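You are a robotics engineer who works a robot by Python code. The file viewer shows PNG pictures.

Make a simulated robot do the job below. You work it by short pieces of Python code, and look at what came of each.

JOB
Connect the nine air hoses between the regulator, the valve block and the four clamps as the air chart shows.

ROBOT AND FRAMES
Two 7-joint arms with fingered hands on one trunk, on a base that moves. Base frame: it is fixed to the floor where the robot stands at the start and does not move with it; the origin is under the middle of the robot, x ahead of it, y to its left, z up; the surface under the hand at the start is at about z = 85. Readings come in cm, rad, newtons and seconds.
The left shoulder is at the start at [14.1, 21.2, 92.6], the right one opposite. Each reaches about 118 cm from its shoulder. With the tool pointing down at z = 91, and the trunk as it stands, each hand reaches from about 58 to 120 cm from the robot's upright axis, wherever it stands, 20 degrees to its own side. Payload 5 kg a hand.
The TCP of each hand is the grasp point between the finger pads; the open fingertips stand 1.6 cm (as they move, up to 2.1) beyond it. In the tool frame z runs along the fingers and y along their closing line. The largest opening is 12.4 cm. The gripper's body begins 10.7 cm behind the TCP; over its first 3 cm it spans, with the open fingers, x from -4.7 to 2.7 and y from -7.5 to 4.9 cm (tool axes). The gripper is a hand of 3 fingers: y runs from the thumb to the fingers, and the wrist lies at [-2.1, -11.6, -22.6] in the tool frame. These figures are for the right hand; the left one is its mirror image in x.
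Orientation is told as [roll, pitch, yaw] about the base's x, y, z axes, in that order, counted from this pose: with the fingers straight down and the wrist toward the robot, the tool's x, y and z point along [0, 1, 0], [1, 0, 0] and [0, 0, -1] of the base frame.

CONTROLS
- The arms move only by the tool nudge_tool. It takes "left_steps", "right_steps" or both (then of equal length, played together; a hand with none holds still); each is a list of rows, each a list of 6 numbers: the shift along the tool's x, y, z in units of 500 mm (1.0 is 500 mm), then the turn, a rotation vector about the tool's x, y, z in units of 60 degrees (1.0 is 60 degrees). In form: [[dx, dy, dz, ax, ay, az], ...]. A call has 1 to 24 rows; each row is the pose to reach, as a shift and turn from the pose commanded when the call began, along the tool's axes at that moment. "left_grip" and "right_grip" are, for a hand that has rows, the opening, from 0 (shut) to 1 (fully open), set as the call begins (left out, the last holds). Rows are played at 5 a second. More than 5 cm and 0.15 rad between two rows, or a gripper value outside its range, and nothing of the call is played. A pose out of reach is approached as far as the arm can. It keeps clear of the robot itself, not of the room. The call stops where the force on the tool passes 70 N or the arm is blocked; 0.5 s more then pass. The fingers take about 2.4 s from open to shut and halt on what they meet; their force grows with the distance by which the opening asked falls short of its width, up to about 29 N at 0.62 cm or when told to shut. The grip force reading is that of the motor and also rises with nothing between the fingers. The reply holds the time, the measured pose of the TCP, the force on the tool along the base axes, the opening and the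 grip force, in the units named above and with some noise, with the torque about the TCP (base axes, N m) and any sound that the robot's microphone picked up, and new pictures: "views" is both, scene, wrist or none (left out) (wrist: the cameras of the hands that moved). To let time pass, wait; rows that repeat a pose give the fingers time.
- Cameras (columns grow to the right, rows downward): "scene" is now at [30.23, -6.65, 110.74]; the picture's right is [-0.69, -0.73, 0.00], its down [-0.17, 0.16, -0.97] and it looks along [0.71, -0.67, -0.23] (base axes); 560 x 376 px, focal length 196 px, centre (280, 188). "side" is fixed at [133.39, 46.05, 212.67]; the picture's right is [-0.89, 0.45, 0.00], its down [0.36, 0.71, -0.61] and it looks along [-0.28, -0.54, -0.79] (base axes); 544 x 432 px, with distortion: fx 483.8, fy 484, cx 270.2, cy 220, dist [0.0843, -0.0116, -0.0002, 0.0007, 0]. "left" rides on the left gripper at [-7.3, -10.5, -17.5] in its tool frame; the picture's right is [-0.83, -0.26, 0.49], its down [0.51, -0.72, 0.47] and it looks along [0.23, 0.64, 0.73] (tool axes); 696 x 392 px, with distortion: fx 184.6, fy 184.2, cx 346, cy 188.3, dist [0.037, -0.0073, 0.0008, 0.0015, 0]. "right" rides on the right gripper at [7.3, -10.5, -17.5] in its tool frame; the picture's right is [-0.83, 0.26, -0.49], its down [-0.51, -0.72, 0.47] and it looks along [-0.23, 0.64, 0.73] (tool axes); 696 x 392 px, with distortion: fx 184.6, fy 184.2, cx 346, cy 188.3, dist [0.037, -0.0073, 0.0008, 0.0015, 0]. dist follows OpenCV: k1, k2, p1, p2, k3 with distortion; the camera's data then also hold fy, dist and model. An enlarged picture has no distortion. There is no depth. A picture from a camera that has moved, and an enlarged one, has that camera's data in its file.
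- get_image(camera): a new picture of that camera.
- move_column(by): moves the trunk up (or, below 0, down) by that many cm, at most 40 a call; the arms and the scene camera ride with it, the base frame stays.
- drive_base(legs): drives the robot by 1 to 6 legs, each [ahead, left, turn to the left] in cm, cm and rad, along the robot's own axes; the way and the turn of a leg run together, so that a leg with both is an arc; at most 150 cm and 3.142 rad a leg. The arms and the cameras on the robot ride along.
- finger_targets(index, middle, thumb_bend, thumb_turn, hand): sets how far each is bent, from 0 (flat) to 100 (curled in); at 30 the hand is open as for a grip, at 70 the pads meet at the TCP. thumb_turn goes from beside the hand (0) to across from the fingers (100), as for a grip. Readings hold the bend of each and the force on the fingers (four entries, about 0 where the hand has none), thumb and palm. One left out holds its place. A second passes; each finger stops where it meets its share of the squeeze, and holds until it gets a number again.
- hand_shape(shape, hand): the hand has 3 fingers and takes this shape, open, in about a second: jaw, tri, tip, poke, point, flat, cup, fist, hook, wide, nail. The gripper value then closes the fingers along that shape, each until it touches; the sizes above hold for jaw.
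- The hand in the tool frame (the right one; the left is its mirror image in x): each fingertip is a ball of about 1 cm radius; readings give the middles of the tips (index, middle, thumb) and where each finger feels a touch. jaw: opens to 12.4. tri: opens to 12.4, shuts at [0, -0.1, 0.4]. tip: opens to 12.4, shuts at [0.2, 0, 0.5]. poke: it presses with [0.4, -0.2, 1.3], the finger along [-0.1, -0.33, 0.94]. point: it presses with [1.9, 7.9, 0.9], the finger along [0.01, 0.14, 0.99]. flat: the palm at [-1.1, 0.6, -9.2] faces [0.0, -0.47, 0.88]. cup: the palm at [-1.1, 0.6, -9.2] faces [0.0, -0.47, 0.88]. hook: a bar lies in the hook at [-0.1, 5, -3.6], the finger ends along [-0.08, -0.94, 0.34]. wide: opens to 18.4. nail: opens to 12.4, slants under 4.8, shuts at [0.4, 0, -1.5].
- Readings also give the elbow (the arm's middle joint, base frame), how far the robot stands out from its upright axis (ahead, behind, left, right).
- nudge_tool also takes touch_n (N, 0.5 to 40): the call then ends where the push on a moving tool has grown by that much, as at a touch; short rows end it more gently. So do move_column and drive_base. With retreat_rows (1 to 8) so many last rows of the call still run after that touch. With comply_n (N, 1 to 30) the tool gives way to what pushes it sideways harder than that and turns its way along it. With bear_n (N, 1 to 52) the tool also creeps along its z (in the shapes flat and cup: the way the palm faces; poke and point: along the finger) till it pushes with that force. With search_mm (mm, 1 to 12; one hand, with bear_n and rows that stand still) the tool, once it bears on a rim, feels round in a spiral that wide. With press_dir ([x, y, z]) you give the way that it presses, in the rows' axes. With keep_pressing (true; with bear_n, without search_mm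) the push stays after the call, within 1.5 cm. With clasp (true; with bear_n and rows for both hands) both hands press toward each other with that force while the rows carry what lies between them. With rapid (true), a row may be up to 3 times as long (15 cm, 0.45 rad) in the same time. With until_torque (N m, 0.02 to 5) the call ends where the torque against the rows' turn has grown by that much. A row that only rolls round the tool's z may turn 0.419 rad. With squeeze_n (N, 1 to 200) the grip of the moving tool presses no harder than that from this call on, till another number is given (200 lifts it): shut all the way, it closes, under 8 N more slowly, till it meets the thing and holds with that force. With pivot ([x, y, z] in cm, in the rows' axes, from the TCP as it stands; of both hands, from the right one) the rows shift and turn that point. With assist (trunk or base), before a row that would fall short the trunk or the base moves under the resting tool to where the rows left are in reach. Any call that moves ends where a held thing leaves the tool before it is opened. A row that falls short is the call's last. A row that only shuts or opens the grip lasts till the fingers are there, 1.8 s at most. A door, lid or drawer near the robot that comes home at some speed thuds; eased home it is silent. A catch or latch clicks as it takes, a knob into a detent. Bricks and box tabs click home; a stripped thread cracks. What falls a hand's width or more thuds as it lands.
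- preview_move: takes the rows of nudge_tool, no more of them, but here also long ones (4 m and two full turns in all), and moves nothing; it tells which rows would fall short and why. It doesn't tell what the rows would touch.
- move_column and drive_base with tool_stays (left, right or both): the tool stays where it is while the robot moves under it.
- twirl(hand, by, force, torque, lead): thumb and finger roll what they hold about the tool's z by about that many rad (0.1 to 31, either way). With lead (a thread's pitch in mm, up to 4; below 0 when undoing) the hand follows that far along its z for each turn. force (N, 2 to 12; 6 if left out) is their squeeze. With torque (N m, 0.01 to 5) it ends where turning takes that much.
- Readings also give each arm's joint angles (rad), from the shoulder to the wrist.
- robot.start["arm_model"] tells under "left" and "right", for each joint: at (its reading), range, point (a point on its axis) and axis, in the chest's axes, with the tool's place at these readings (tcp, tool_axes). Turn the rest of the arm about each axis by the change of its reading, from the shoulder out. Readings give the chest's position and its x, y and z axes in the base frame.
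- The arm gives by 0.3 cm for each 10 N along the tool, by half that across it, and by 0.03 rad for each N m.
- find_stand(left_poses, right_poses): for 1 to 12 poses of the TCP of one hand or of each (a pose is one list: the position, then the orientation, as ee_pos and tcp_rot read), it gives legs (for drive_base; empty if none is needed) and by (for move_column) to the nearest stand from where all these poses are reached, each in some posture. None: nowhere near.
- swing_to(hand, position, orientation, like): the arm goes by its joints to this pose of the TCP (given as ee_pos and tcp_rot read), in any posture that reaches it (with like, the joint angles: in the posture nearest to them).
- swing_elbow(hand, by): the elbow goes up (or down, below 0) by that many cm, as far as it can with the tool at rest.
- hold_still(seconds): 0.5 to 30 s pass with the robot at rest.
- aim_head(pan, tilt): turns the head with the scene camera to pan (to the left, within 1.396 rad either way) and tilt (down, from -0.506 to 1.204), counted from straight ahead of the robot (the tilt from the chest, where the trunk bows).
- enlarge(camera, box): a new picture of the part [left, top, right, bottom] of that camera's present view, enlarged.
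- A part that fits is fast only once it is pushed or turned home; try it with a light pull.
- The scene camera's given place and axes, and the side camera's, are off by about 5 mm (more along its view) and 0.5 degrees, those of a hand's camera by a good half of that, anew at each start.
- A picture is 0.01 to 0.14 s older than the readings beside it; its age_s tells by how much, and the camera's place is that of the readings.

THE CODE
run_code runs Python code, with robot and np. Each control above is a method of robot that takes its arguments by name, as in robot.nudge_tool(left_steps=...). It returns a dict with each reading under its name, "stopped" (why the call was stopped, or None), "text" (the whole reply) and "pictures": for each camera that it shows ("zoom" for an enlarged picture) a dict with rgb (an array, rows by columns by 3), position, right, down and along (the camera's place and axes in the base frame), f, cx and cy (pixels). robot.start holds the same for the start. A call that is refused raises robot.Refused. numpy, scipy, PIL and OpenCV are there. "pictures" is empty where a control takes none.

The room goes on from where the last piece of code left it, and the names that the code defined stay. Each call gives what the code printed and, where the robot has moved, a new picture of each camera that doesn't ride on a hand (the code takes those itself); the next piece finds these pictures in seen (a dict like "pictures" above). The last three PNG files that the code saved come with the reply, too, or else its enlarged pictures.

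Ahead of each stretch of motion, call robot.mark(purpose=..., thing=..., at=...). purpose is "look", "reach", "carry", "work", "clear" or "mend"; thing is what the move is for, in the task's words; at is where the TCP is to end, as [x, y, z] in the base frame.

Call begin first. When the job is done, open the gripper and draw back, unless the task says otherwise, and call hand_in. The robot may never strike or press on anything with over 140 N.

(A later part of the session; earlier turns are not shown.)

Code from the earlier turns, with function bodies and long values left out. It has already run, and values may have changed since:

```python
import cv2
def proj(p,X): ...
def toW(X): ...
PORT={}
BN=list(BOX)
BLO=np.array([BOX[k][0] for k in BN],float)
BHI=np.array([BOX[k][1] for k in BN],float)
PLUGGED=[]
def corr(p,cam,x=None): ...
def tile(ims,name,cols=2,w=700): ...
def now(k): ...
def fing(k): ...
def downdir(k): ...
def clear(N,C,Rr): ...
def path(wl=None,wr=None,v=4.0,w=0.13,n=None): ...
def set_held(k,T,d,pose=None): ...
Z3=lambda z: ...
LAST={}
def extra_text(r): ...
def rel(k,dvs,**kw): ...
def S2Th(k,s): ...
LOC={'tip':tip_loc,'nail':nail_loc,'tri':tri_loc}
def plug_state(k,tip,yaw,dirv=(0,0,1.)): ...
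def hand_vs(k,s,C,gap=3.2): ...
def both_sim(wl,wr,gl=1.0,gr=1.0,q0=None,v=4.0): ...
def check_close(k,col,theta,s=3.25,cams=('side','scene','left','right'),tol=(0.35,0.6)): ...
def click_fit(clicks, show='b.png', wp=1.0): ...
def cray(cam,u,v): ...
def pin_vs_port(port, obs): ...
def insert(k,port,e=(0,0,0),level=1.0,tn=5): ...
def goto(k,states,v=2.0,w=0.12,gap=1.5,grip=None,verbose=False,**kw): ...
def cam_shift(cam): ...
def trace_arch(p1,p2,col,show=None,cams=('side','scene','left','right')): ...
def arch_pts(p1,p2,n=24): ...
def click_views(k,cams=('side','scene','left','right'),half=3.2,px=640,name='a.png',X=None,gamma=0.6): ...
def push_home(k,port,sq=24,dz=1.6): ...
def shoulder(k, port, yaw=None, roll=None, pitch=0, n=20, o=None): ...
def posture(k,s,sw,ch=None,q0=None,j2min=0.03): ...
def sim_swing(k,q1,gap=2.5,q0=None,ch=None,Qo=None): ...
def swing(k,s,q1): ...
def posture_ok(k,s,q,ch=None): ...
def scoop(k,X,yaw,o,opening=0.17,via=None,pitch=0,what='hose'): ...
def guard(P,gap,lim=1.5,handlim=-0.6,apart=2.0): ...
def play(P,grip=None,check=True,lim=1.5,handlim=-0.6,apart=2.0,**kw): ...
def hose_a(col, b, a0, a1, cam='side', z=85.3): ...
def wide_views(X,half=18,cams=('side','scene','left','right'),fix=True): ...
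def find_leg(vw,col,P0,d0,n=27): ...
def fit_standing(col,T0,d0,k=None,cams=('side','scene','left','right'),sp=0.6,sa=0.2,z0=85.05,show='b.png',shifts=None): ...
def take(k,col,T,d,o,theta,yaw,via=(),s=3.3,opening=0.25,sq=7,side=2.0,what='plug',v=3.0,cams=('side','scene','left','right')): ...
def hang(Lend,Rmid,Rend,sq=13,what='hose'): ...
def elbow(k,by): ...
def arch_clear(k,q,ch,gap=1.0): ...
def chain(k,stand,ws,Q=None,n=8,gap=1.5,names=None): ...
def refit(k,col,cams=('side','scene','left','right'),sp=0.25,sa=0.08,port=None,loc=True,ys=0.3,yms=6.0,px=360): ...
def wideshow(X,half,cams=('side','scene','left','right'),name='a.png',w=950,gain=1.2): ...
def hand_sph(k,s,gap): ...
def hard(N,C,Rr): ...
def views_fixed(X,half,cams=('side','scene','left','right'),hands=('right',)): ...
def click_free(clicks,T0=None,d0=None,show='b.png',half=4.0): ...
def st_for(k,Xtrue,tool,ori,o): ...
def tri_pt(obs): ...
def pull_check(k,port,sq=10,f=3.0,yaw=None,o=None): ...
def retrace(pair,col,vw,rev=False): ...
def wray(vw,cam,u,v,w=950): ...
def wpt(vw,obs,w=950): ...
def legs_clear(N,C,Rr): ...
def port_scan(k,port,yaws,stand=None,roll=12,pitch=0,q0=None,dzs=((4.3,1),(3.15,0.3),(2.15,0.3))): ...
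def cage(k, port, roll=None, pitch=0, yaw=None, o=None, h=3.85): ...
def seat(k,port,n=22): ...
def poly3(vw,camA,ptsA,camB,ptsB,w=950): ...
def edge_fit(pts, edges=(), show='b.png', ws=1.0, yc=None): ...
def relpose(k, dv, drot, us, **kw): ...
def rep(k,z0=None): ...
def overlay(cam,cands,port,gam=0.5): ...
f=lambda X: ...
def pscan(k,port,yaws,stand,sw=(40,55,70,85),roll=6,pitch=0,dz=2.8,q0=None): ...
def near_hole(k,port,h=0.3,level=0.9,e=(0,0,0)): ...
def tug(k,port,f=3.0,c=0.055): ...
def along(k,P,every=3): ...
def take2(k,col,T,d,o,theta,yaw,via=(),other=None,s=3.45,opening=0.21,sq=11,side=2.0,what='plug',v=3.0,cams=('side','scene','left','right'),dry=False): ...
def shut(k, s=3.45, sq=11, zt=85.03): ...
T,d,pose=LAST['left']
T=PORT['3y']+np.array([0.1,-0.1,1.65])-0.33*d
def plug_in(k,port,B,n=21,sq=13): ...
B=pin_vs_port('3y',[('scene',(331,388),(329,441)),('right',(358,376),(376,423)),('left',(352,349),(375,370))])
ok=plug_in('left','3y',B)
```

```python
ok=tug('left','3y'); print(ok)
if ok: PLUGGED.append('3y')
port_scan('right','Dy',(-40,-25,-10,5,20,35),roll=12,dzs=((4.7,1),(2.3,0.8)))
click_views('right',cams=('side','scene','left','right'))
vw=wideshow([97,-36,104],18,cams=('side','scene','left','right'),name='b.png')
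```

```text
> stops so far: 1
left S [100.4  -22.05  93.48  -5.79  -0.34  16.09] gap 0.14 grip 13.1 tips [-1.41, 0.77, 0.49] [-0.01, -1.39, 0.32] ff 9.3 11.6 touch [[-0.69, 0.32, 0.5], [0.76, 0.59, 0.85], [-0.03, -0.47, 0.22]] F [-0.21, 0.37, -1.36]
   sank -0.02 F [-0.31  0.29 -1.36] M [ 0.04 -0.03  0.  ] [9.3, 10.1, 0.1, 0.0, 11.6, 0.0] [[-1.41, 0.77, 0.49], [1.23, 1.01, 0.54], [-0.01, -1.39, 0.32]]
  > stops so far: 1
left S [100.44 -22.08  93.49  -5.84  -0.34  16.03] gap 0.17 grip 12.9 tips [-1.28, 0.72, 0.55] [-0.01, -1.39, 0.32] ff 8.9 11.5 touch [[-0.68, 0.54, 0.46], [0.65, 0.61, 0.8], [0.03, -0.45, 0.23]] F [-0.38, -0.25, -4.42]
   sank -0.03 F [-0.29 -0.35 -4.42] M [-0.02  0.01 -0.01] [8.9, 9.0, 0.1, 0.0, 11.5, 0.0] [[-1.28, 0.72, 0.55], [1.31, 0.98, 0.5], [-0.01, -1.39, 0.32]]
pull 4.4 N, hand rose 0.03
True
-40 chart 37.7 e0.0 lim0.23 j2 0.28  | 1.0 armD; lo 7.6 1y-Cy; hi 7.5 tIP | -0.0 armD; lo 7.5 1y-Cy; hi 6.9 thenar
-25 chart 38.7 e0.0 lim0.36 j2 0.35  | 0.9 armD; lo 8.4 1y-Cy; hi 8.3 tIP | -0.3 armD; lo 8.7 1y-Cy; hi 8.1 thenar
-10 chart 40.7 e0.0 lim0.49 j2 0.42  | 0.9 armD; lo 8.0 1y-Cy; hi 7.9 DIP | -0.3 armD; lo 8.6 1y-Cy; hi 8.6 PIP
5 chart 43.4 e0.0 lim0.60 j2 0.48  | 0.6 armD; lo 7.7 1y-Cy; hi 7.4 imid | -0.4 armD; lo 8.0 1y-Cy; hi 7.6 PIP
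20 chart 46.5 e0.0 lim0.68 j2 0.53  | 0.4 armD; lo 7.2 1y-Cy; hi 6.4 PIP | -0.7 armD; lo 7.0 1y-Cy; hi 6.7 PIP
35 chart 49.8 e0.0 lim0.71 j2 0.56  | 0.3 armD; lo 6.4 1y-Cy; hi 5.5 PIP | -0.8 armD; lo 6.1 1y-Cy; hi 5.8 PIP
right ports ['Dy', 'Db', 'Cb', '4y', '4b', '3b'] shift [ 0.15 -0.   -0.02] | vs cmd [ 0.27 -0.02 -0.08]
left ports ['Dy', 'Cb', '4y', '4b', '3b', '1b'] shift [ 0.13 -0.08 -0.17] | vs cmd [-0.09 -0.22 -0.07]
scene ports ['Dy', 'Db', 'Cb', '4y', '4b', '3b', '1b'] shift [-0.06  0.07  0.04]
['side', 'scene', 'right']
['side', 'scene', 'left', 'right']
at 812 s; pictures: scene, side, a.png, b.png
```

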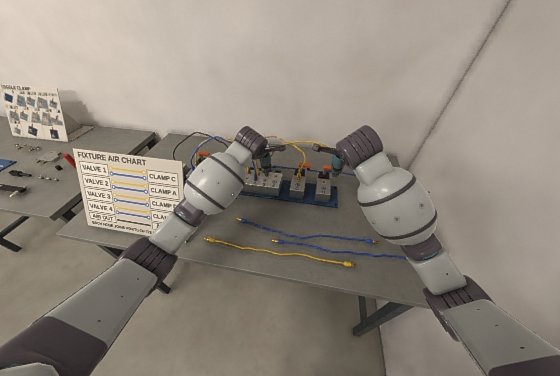

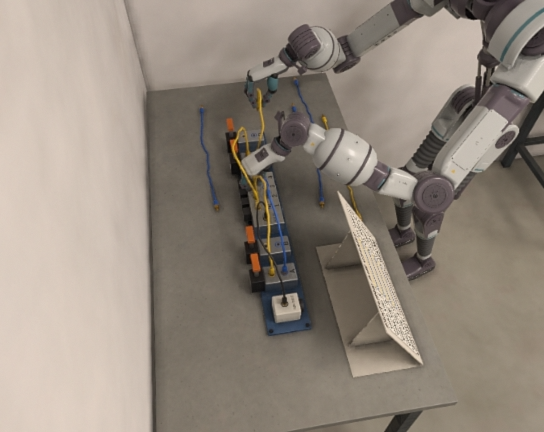

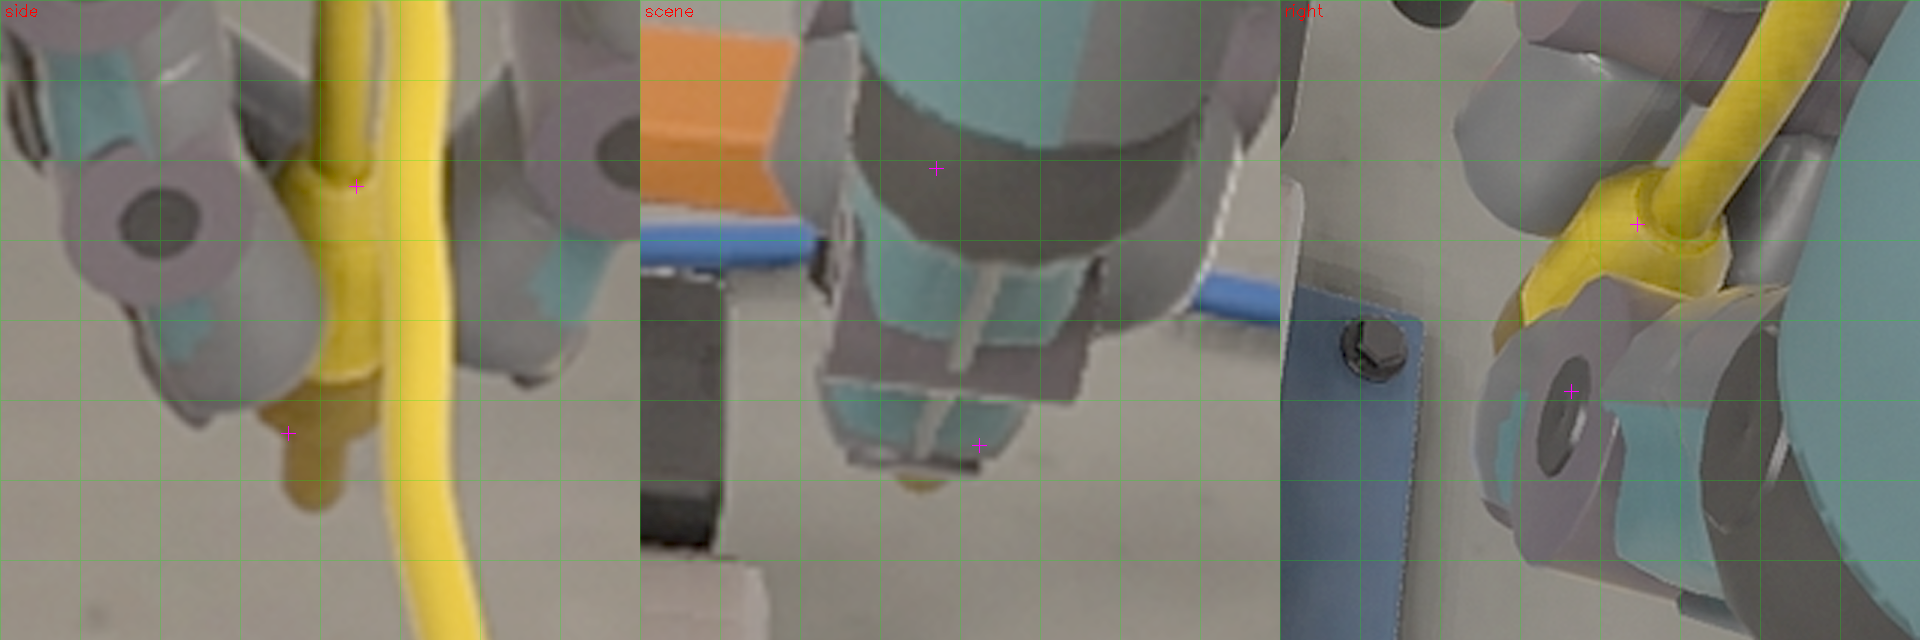

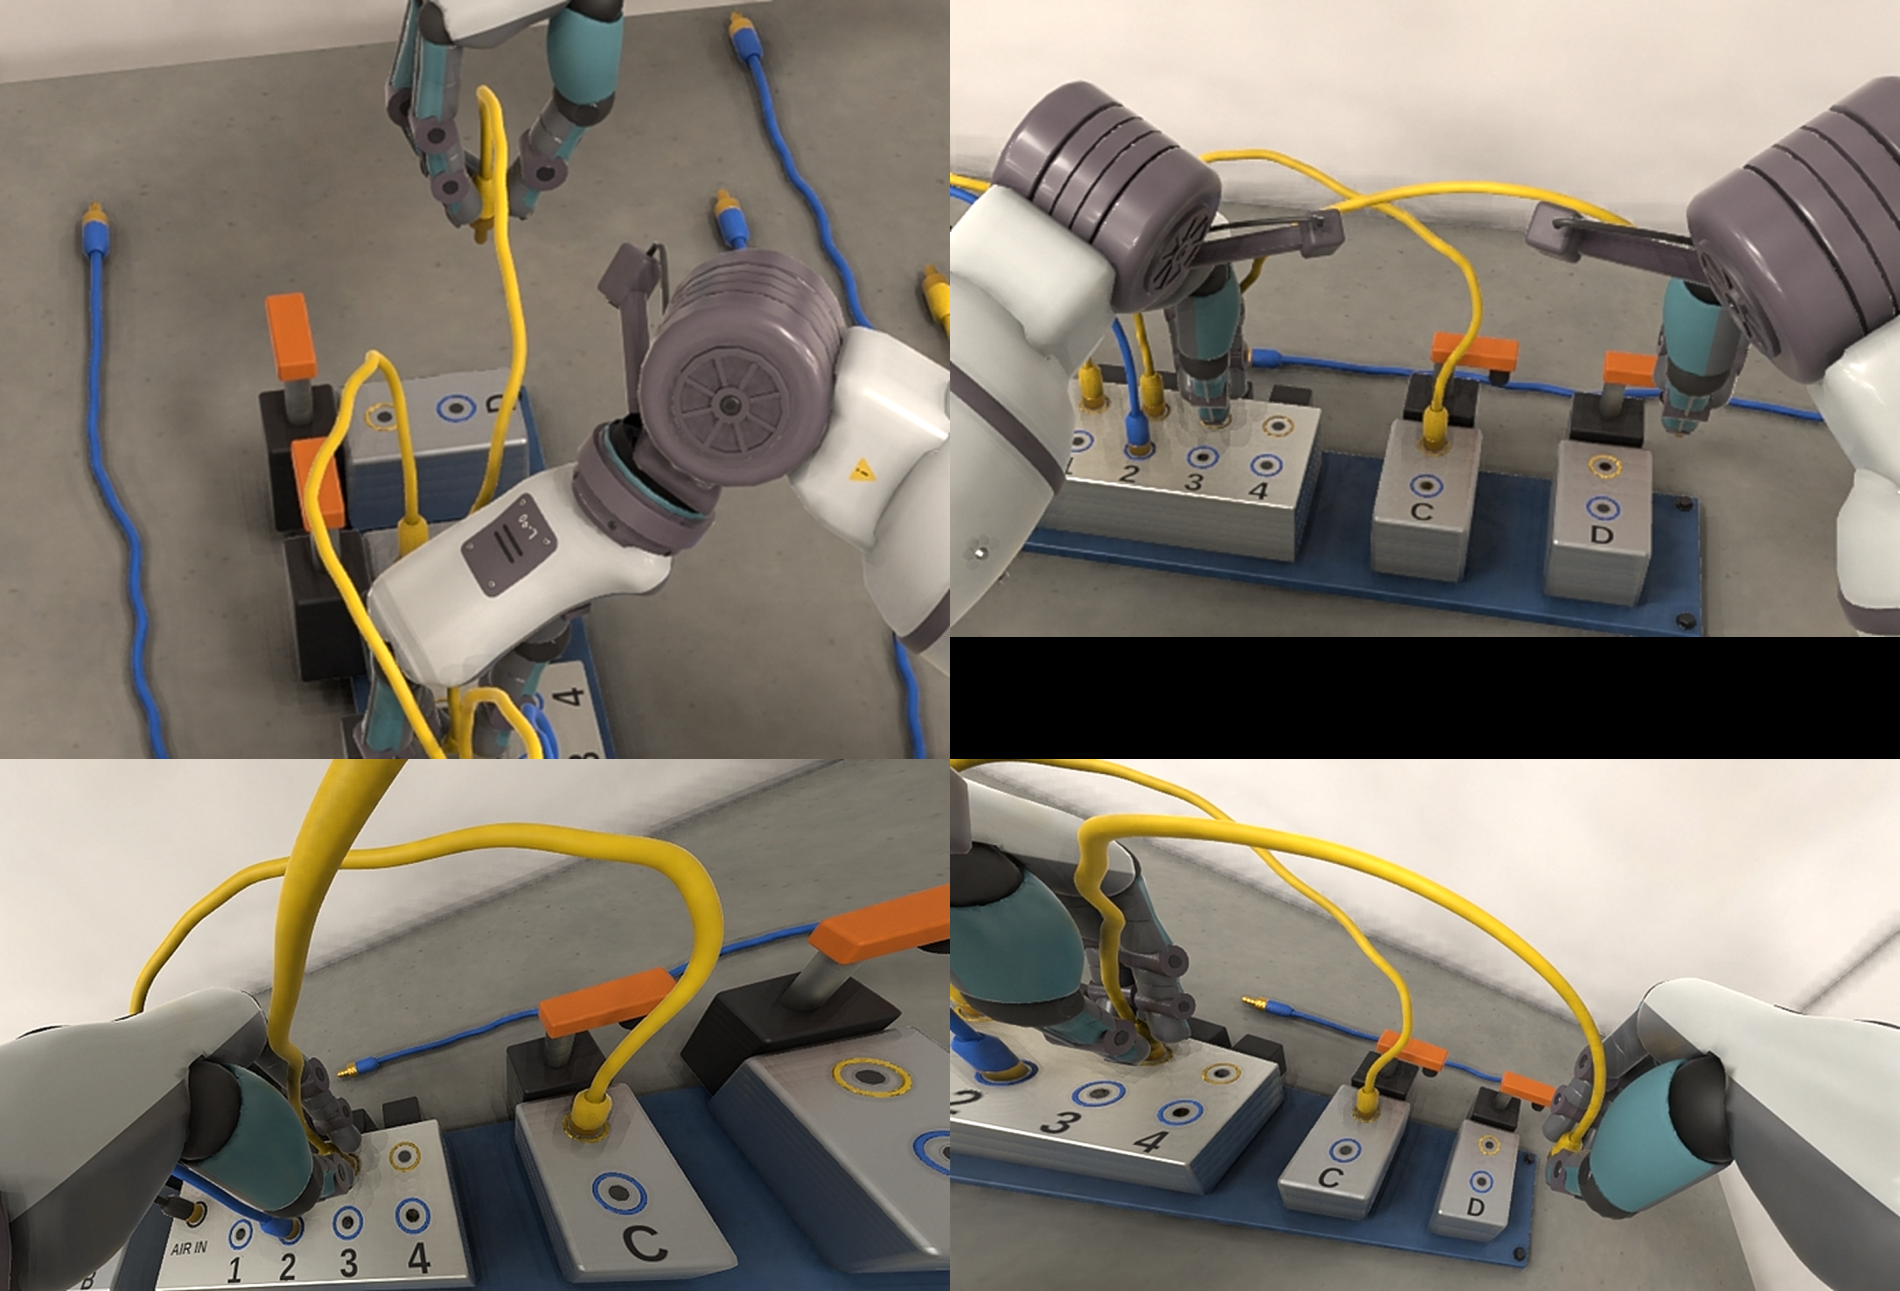

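```python
click_views('right',cams=('side','scene','right'))
T,d=edge_fit([('side',0.33,313,482),('scene',0.33,282,460),('right',4.5,403,212),('side',4.5,340,165)],[('right',0.72,213,335,None),('right',0.74,243,292,2.05),('right',0.74,450,255,None),('side',0.72,257,410,None)],ws=0.5)
print(LOC['tri'](0.3))
for yaw in (-55,-40,-25,-10):
    s=plug_state('right',PORT['Dy']+Z3(-1.25),yaw); N,C,Rr,_=hand_sph('right',s,0.3); print(yaw,np.round(s,1),clear(['-']*5+N,np.r_[np.zeros((5,3))+[50,-40,200],C],np.r_[np.zeros(5),Rr])[0])
```

```text
right ports ['Dy', 'Db', 'Cb', '4y', '4b', '3b'] shift [ 0.15 -0.   -0.02] | vs cmd [ 0.27 -0.02 -0.08]
scene ports ['Dy', 'Db', 'Cb', '4y', '4b', '3b', '1b'] shift [-0.06  0.07  0.05]
['side', 'scene', 'right']
right tip [ 94.46 -50.93  99.55] dir [-0.03  0.09  1.  ] elev 84.6 az 110.8 | in hand: theta 80.4 yawmis 5.3 pinch at 3.40 offset [-0.09  0.1  -0.01] | sd [0.04 0.04 0.05] chi 22.6
[('tip', [1.2, 1.27, 0.55], 0.87), ('ttip', [0, -1.38, 0.4], 1.0), ('DIP', [1.2, 2.2, -1.1], 0.95), ('tIP', [0, -2.8, -1.8], 1.15), ('tdist', [0, -2.1, -0.7], 1.0), ('imid', [1.2, 3.1, -2.4], 0.95), ('PIP', [1.2, 4.0, -3.7], 1.15), ('MCP', [1.2, 3.6, -9.2], 1.4), ('prox', [1.2, 3.9, -6.5], 1.15), ('tprox', [0, -3.6, -3.5], 1.1), ('tMCP', [0, -4.4, -5.3], 1.5), ('mPIP', [-1.6, 4.0, -3.7], 1.15), ('mDIP', [-1.3, 2.2, -1.1], 0.95), ('mmid', [-1.45, 3.1, -2.4], 0.95), ('mtip', [-1.17, 1.27, 0.55], 0.87), ('mMCP', [-2.2, 3.6, -9.2], 1.4), ('mprox', [-1.9, 3.9, -6.5], 1.15), ('palm1', [-0.7, 2, -10.5], 3.0), ('thenar', [0.4, -4.6, -9], 2.4), ('palm2', [-1, -1, -12.5], 3.6), ('palm3', [-1, -4.5, -13.5], 3.8), ('flange', [-2.1, -7.2, -16.8], 4.5), ('cam', [7.65, -11.4, -18.5], 2.0), ('stalk', [3.5, -9.5, -17.5], 1.0)]
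-55 [100.4 -47.8  93.3   9.6  -5.3 -55. ] (0.6, 'imid', 'armD')
-40 [100.3 -47.8  93.3   9.6  -5.3 -40. ] (0.3, 'imid', 'armD')
-25 [100.3 -47.8  93.3   9.6  -5.3 -25. ] (0.1, 'imid', 'armD')
-10 [100.3 -47.8  93.3   9.6  -5.3 -10. ] (0.1, 'mPIP', 'armD')
at 812 s; pictures: a.png, b.png
```

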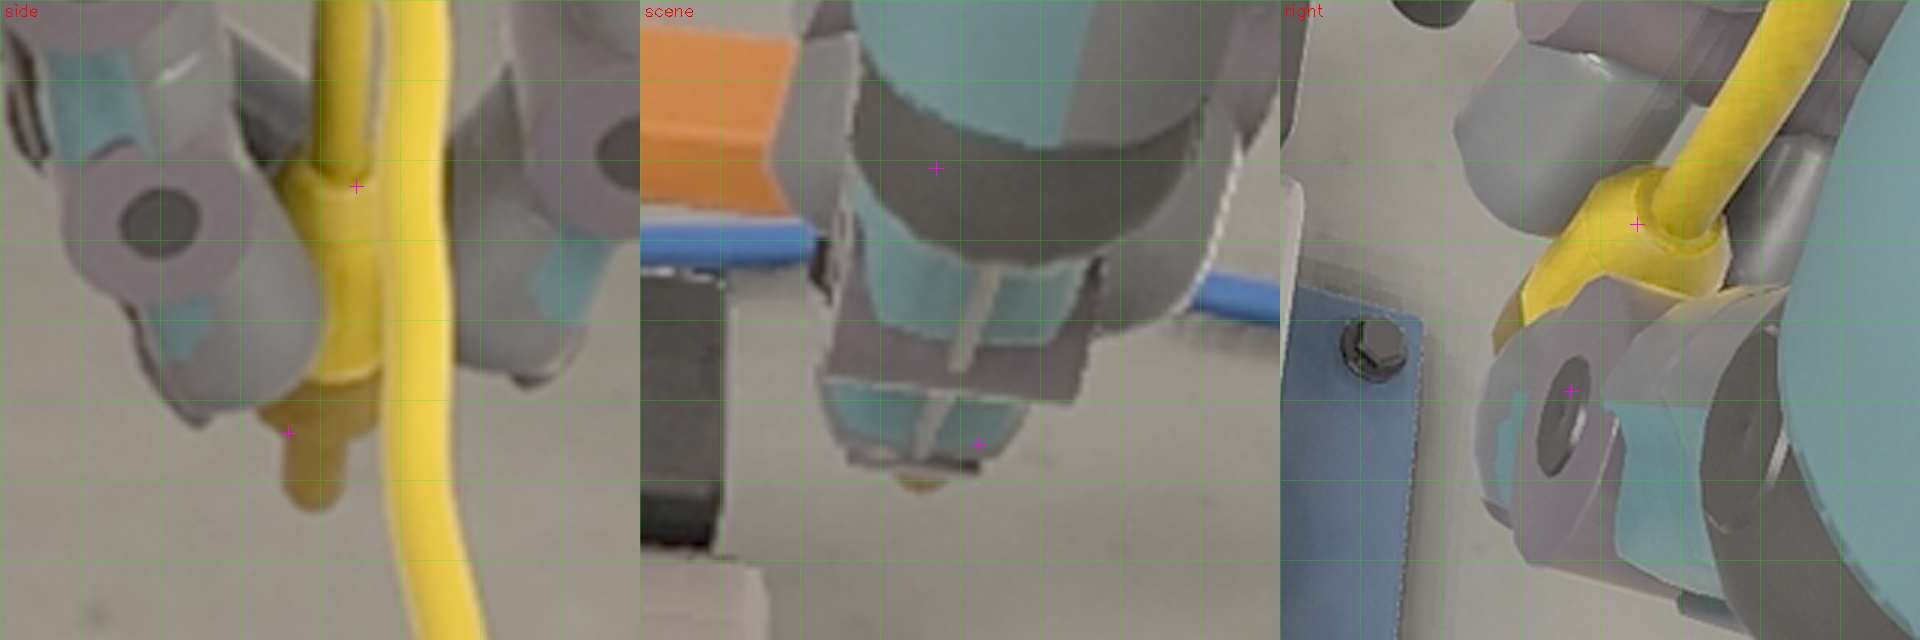

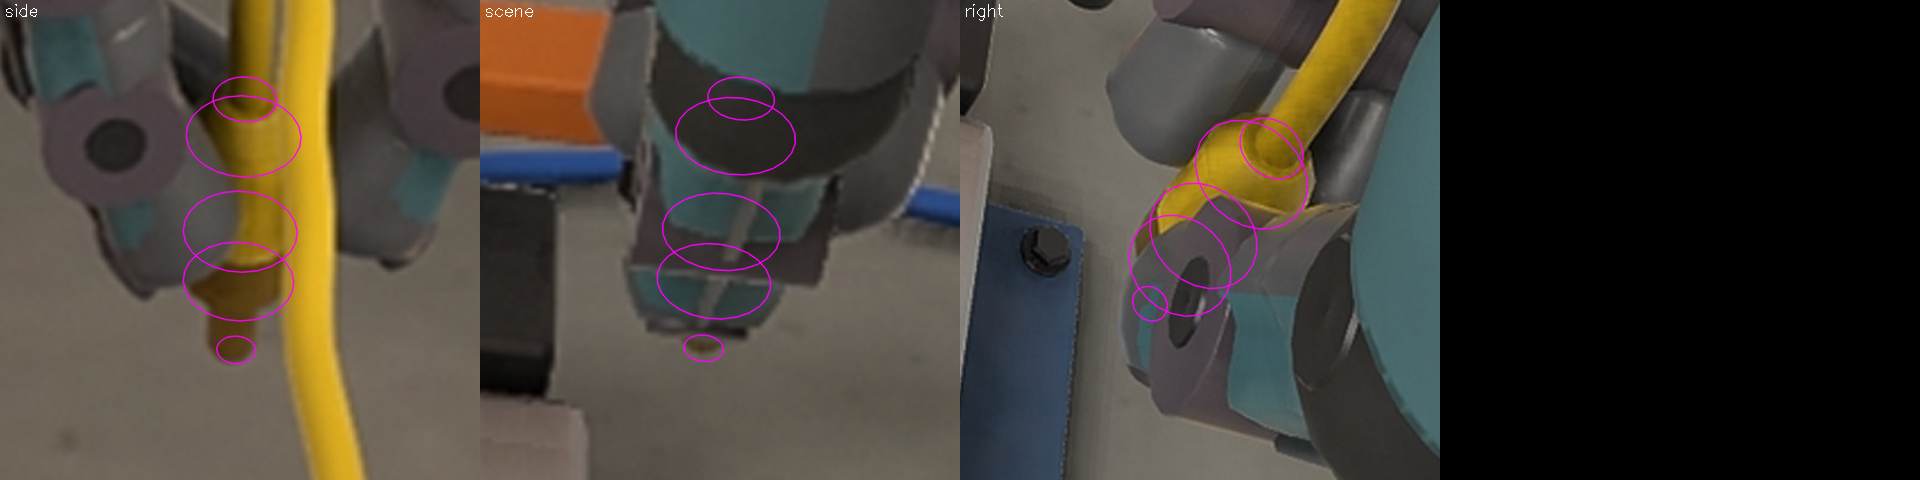

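```python
j=BN.index('armD'); print(BLO[j],BHI[j],PORT['Dy']); j2=BN.index('postD'); print(BLO[j2],BHI[j2])
vw=wide_views(np.array([105,-49.5,95.]),4.5,('side','scene','left','right')); ims=[]
for cam,z in vw:
    c=corr(z,cam); im=np.ascontiguousarray(cv2.resize(np.asarray(z['rgb']),None,fx=2,fy=2,interpolation=cv2.INTER_CUBIC))
    lo,hi=BLO[j],BHI[j]; cs=[np.array([x,y,w]) for x in (lo[0],hi[0]) for y in (lo[1],hi[1]) for w in (lo[2],hi[2])]
    for i1 in range(8):
        for i2 in range(i1):
            if (cs[i1]!=cs[i2]).sum()==1:
                q=proj(c,toW(np.array([cs[i1],cs[i2]])))*2; cv2.line(im,tuple(q[0].astype(int)),tuple(q[1].astype(int)),(0,255,255),1)
    ims.append(im)
tile(ims,'a.png',cols=2,w=800)
```

```text
[103.95 -52.95  95.  ] [106.05 -47.35  96.4 ] [100.34 -47.92  91.13]
[102.95 -50.45  85.  ] [107.15 -45.85  92.  ]
at 812 s; pictures: a.png
```

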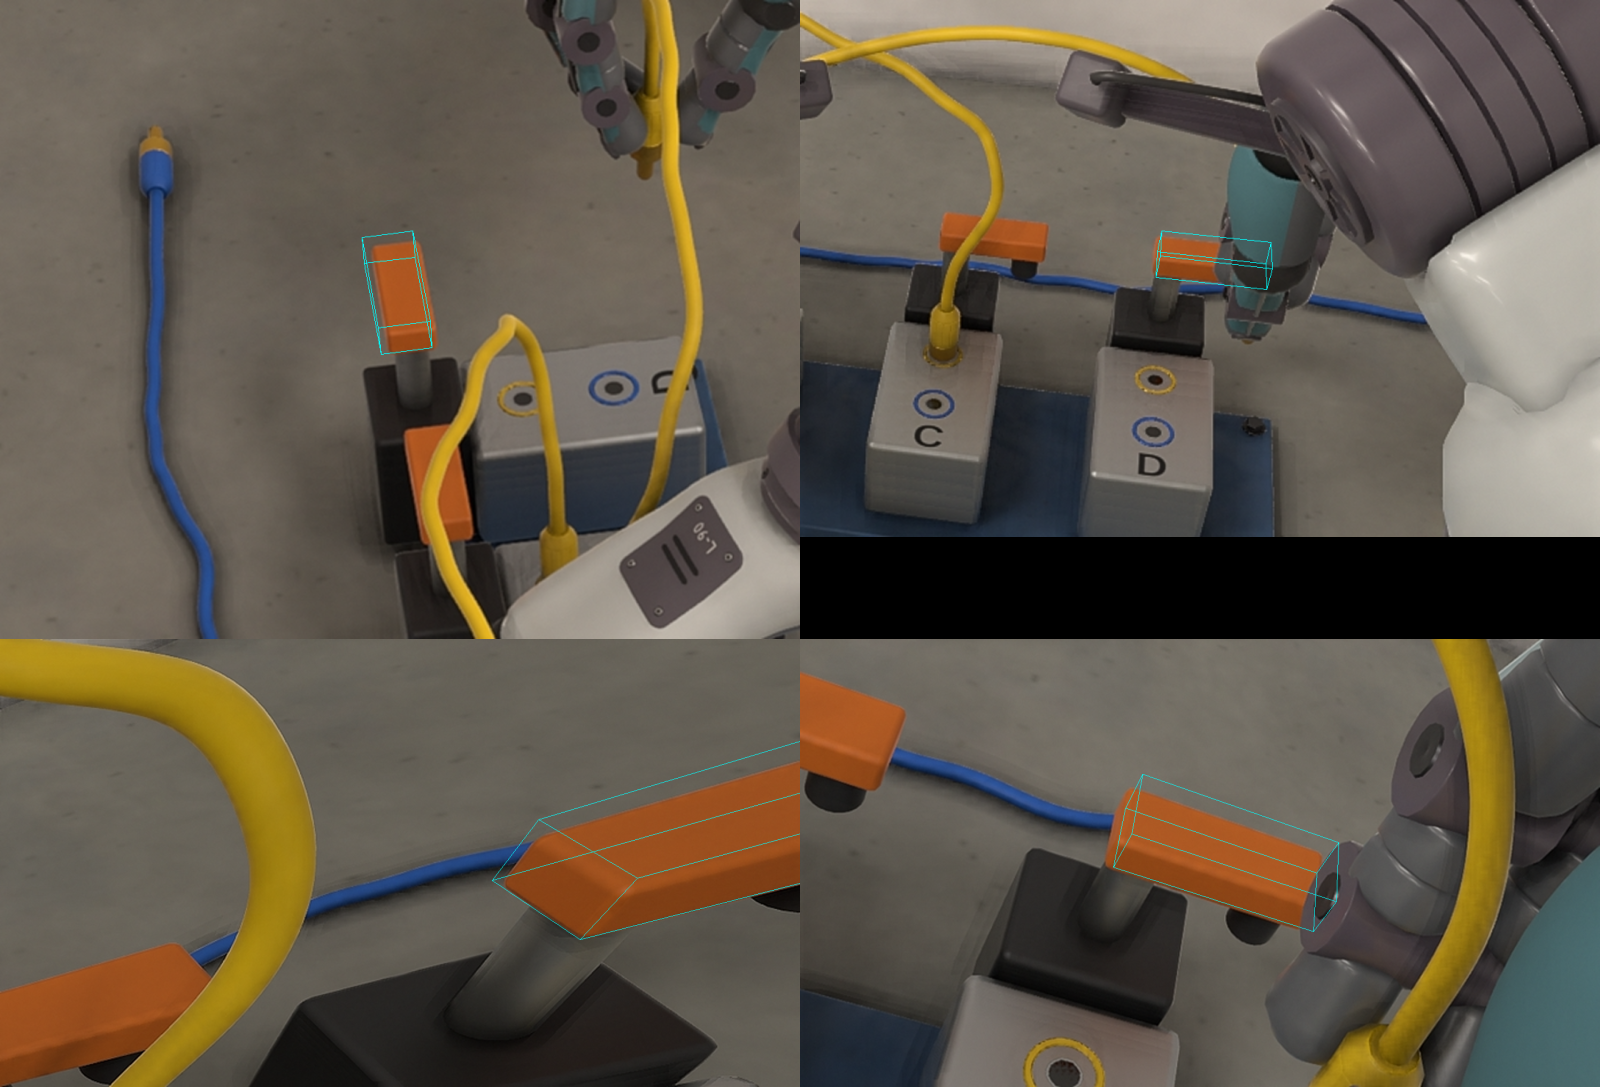

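```python
sL=now('left'); sR=now('right')
hov=plug_state('right',PORT['Dy']+Z3(1.3)-np.array([0.2,0,-0.1]),-44); print(np.round(hov,1))
wl=[sL+np.array([-0.3,0.2,3,0,0,0]),sL+np.array([-1.2,0.8,9,0,-2,0]),sL+np.array([-3.5,2,15,0,-6,0]),np.array([88,-16.5,110,-3,-14,10]),np.array([81,-14,104,0,-15,8])]
wr=[sR+np.array([0.1,0,0,0,0,0]),sR+np.array([0.5,0,-0.2,0,0,-1]),sR+np.array([1.8,0.5,-1,1,1,-8]),hov+np.array([-1.5,-0.6,3.3,0,-1,10]),hov]
P,Q=both_sim(wl,wr,2.1,0.5,v=3.0); along('right',P,3)
```

```text
[100.1 -47.8  95.9   9.6  -5.3 -44. ]
 sim left N 14 | near 0.3 tip plug3y 0 | chart 5.5 fa19 0 | ikerr 0.00 lim 0.24 q [ 0.74  0.71 -0.53  2.28  0.32 -1.49  0.77] elbow [ 34.34  11.51 101.97]
 sim right N 14 | near 1.4 tip armD 13 | chart 35.8 cam 12 | ikerr 0.00 lim 0.17 q [ 0.84  0.27 -0.47  1.77 -0.22 -1.84  1.29] elbow [ 57.18 -68.96  96.4 ]
 arms apart 8.5 cam cam 5
  arches left 0.4 palm1 1y-Cy 1
  arches right 7.0 tMCP 1y-Cy 13
0 [ 94 -51 103   5  -8 -12] el [ 55 -79  98] sw 36 j6 0.27
3 [ 95 -51 103   5  -8 -13] el [ 56 -79  98] sw 36 j6 0.27
6 [ 96 -50 102   6  -7 -22] el [ 57 -76  98] sw 33 j6 0.22
9 [ 99 -48  99  10  -6 -35] el [ 57 -72  97] sw 30 j6 0.20
12 [100 -48  96  10  -5 -43] el [ 57 -69  96] sw 28 j6 0.17
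13 [100 -48  96  10  -5 -44] el [ 57 -69  96] sw 28 j6 0.17
at 812 s; pictures: none, as the robot has not moved
```

```python
robot.mark(purpose='clear',thing='yellow plug in valve 3',at=S2Th('left',wl[-1])[0].tolist())
r=rel('left',[np.array([-0.1,-0.1,-0.1]),np.array([-0.1,-0.15,-0.05])],left_grip=0.17); fing('left')
robot.mark(purpose='carry',thing='yellow hose to clamp D',at=S2Th('right',hov)[0].tolist())
r=play(path(wl=wl,wr=wr,v=2.8)); print(extra_text(r)); fing('left'); rep('right')
click_views('right',X=PORT['Dy']+Z3(2.6))
```

```text
> stops so far: 1
left S [100.28 -22.17  93.54  -5.9   -0.34  15.97] gap 0.46 grip 0.1 tips [-1.37, 0.95, 0.62] [0.12, -1.48, 0.31] ff 2.1 0.0 touch [[-0.56, 0.72, 0.54], [0.64, 0.87, 0.61], None] F [-0.3, -0.2, 0.4]
stops so far: 1
left S [ 80.95 -14.29 103.93   0.11 -15.18   8.18] gap 2.24 grip 0.0 tips [-1.23, 2.03, 0.52] [-0.02, -2.12, 0.28] ff 0.1 0.0 touch None F [-0.2, -0.5, 0.0]
right S [100.31 -47.8   95.85   9.91  -5.5  -44.07] gap 0.46 grip 6.8 tips [1.33, 1.24, 0.53] [-0.03, -1.34, 0.3] ff 6.3 5.0 touch [[0.7, 0.77, 0.34], [-0.52, 0.68, 0.75], [-0.04, -0.37, 0.37]] F [0.2, -0.2, -1.2]
   sank -95.85 F [ 0.25 -0.13 -1.2 ] M [-0.01 -0.01 -0.01] [6.3, 2.8, 0.0, 0.0, 5.0, 0.0] [[1.33, 1.24, 0.53], [-1.24, 1.02, 0.47], [-0.03, -1.34, 0.3]]
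right ports ['Db', 'Cb', '4y'] shift [ 0.11  0.09 -0.06] | vs cmd [ 0.5   0.05 -0.15]
left ports ['Cb', '4y', '4b', '3b', '1b'] shift [-0.07 -0.12 -0.09] | vs cmd [-0.33 -0.39 -0.09]
scene ports ['Cb', '4y', '4b', '3b', '1b'] shift [-0.01  0.07  0.01]
['side', 'scene', 'left', 'right']
at 817 s; pictures: scene, side, a.png
```

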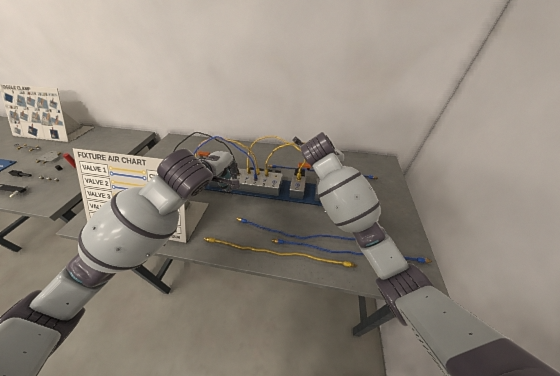

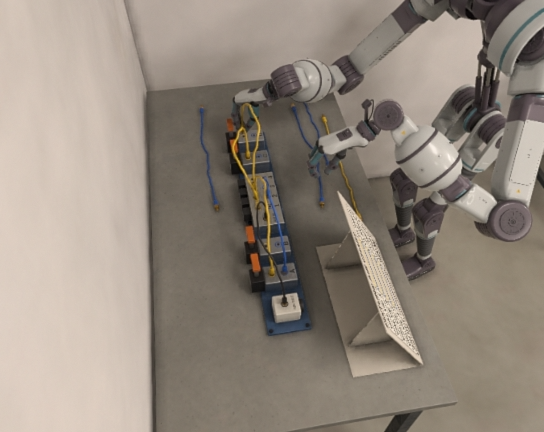

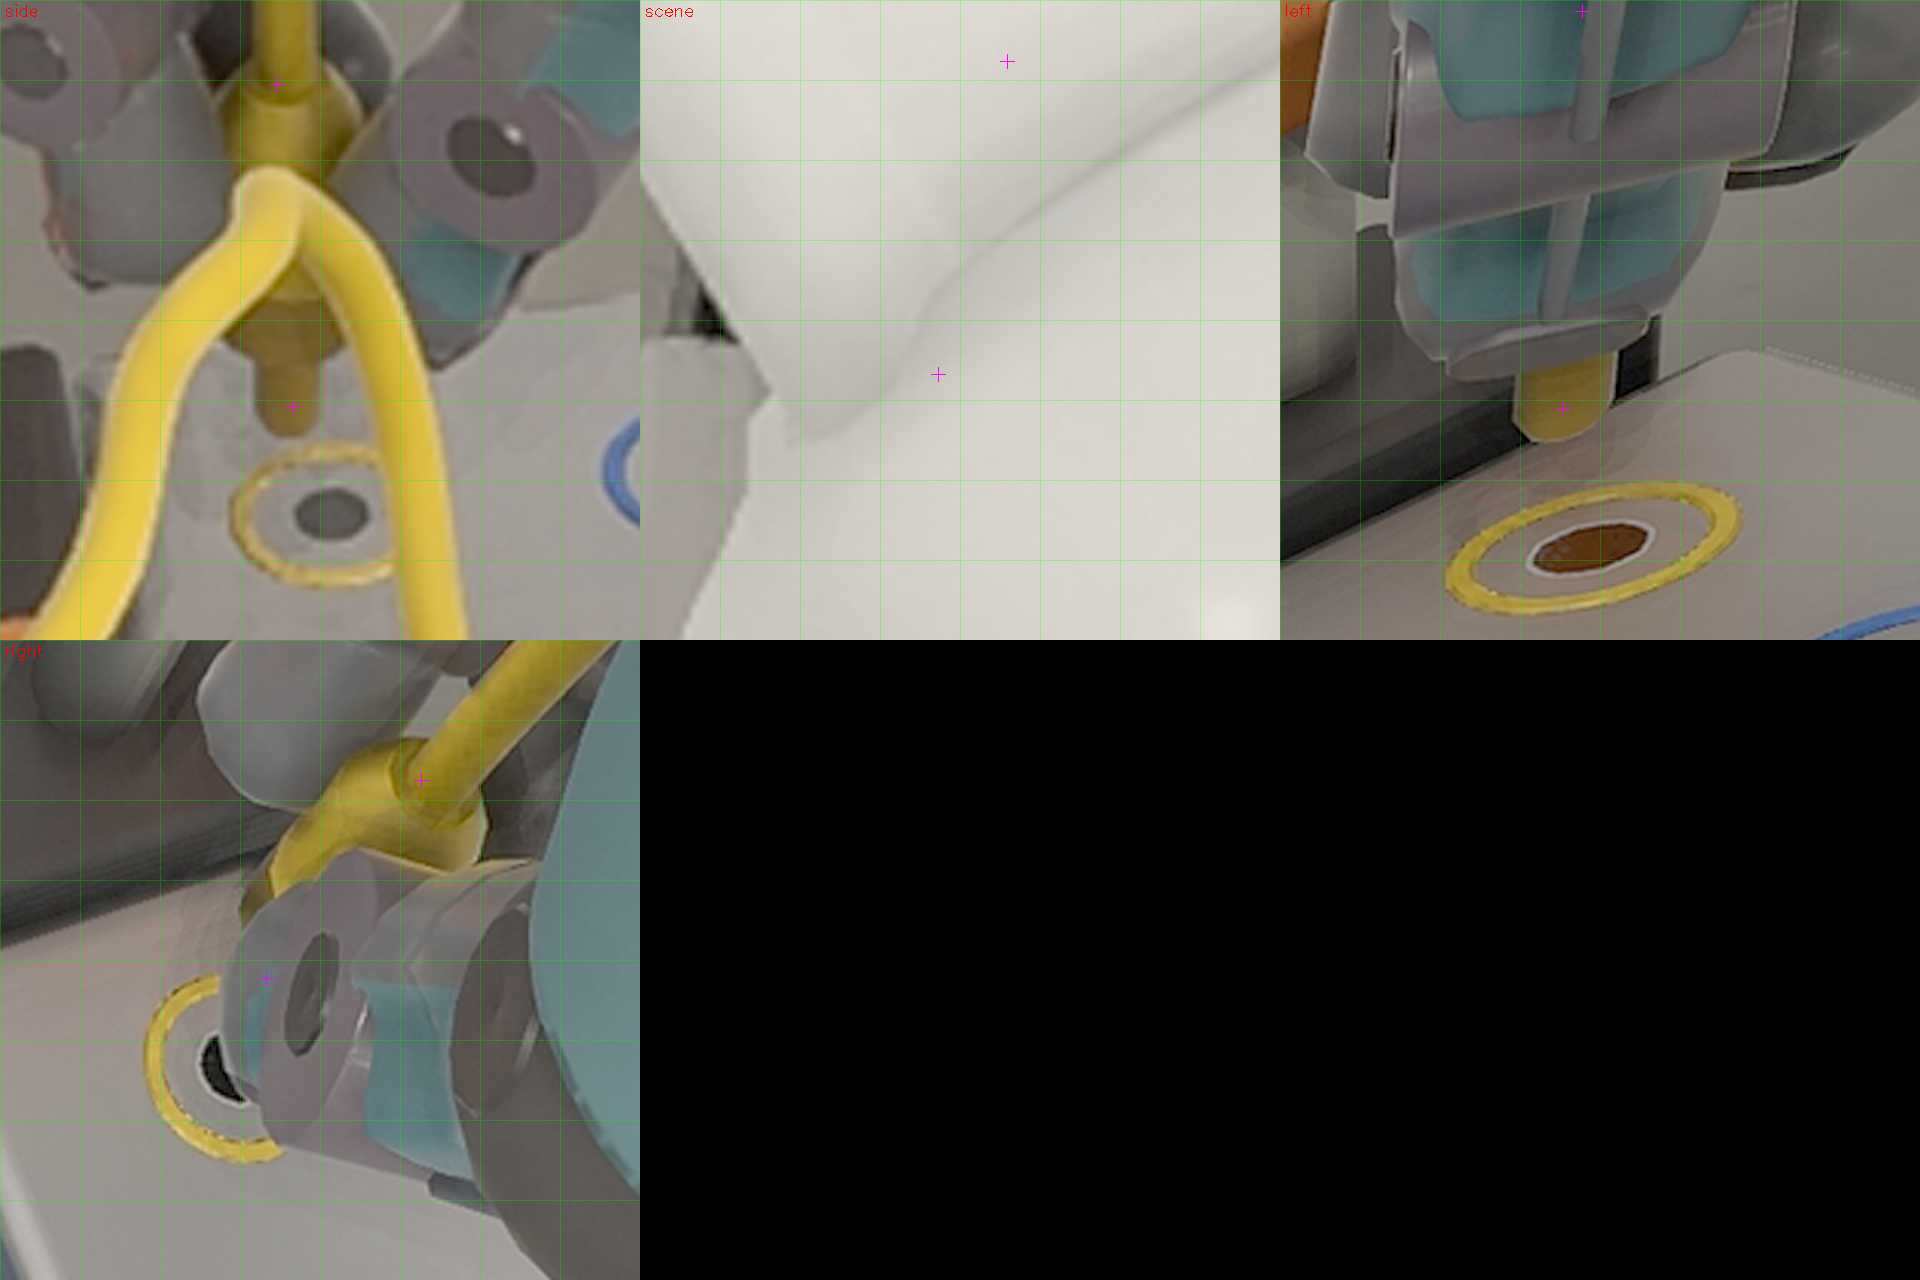

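```python
B=pin_vs_port('Dy',[('side',(286,405),(331,515)),('left',(282,407),(311,549))])
T,d=edge_fit([('side',0.33,286,405),('left',0.33,282,407),('side',4.5,287,80),('right',4.5,433,143)],[('right',0.72,240,275,None),('right',0.74,272,232,2.05),('right',0.74,487,185,None),('side',0.72,220,335,None),('side',0.72,350,335,None)],ws=0.3)
print(T+0.33*d-PORT['Dy'])
T,d,pose=LAST['right']; T=B-0.33*d; LAST['right']=(T,d,pose); set_held('right',T,d,pose)
if np.linalg.norm((B-PORT['Dy'])[:2])<0.9 and d[2]>0.985:
    near_hole('right','Dy',h=0.25,level=0.7)
    click_views('right',cams=('side','left','right'),X=PORT['Dy']+Z3(1.0),half=2.0)
```

```text
side port off [-0.  1.]
   left port off [2. 0.]
ball - port [0.39 0.02 1.55] miss [0.01, 0.01]
right tip [100.65 -48.04  92.3 ] dir [-0.01  0.01  1.  ] elev 89.2 az 120.6 | in hand: theta 79.9 yawmis 4.8 pinch at 3.49 offset [-0.19  0.18 -0.02] | sd [0.03 0.07 0.07] chi 22.7
[ 0.32 -0.11  1.49]
right S [ 99.84 -47.99  94.68   9.74  -4.87 -43.9 ] gap 0.46 grip 7.4 tips [1.33, 1.24, 0.53] [-0.03, -1.34, 0.3] ff 6.3 5.1 touch [[0.66, 0.83, 0.41], [-0.43, 0.71, 0.64], [-0.02, -0.35, 0.45]] F [-0.5, -0.5, -0.3]
right ports ['Db', 'Cb', '4y'] shift [ 0.15  0.09 -0.14] | vs cmd [ 0.41 -0.06 -0.25]
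left ports ['Cb', '4y', '4b', '3b', '1b'] shift [-0.07 -0.12 -0.1 ] | vs cmd [-0.33 -0.37 -0.08]
['side', 'left', 'right']
at 818 s; pictures: scene, side, b.png, a.png
```

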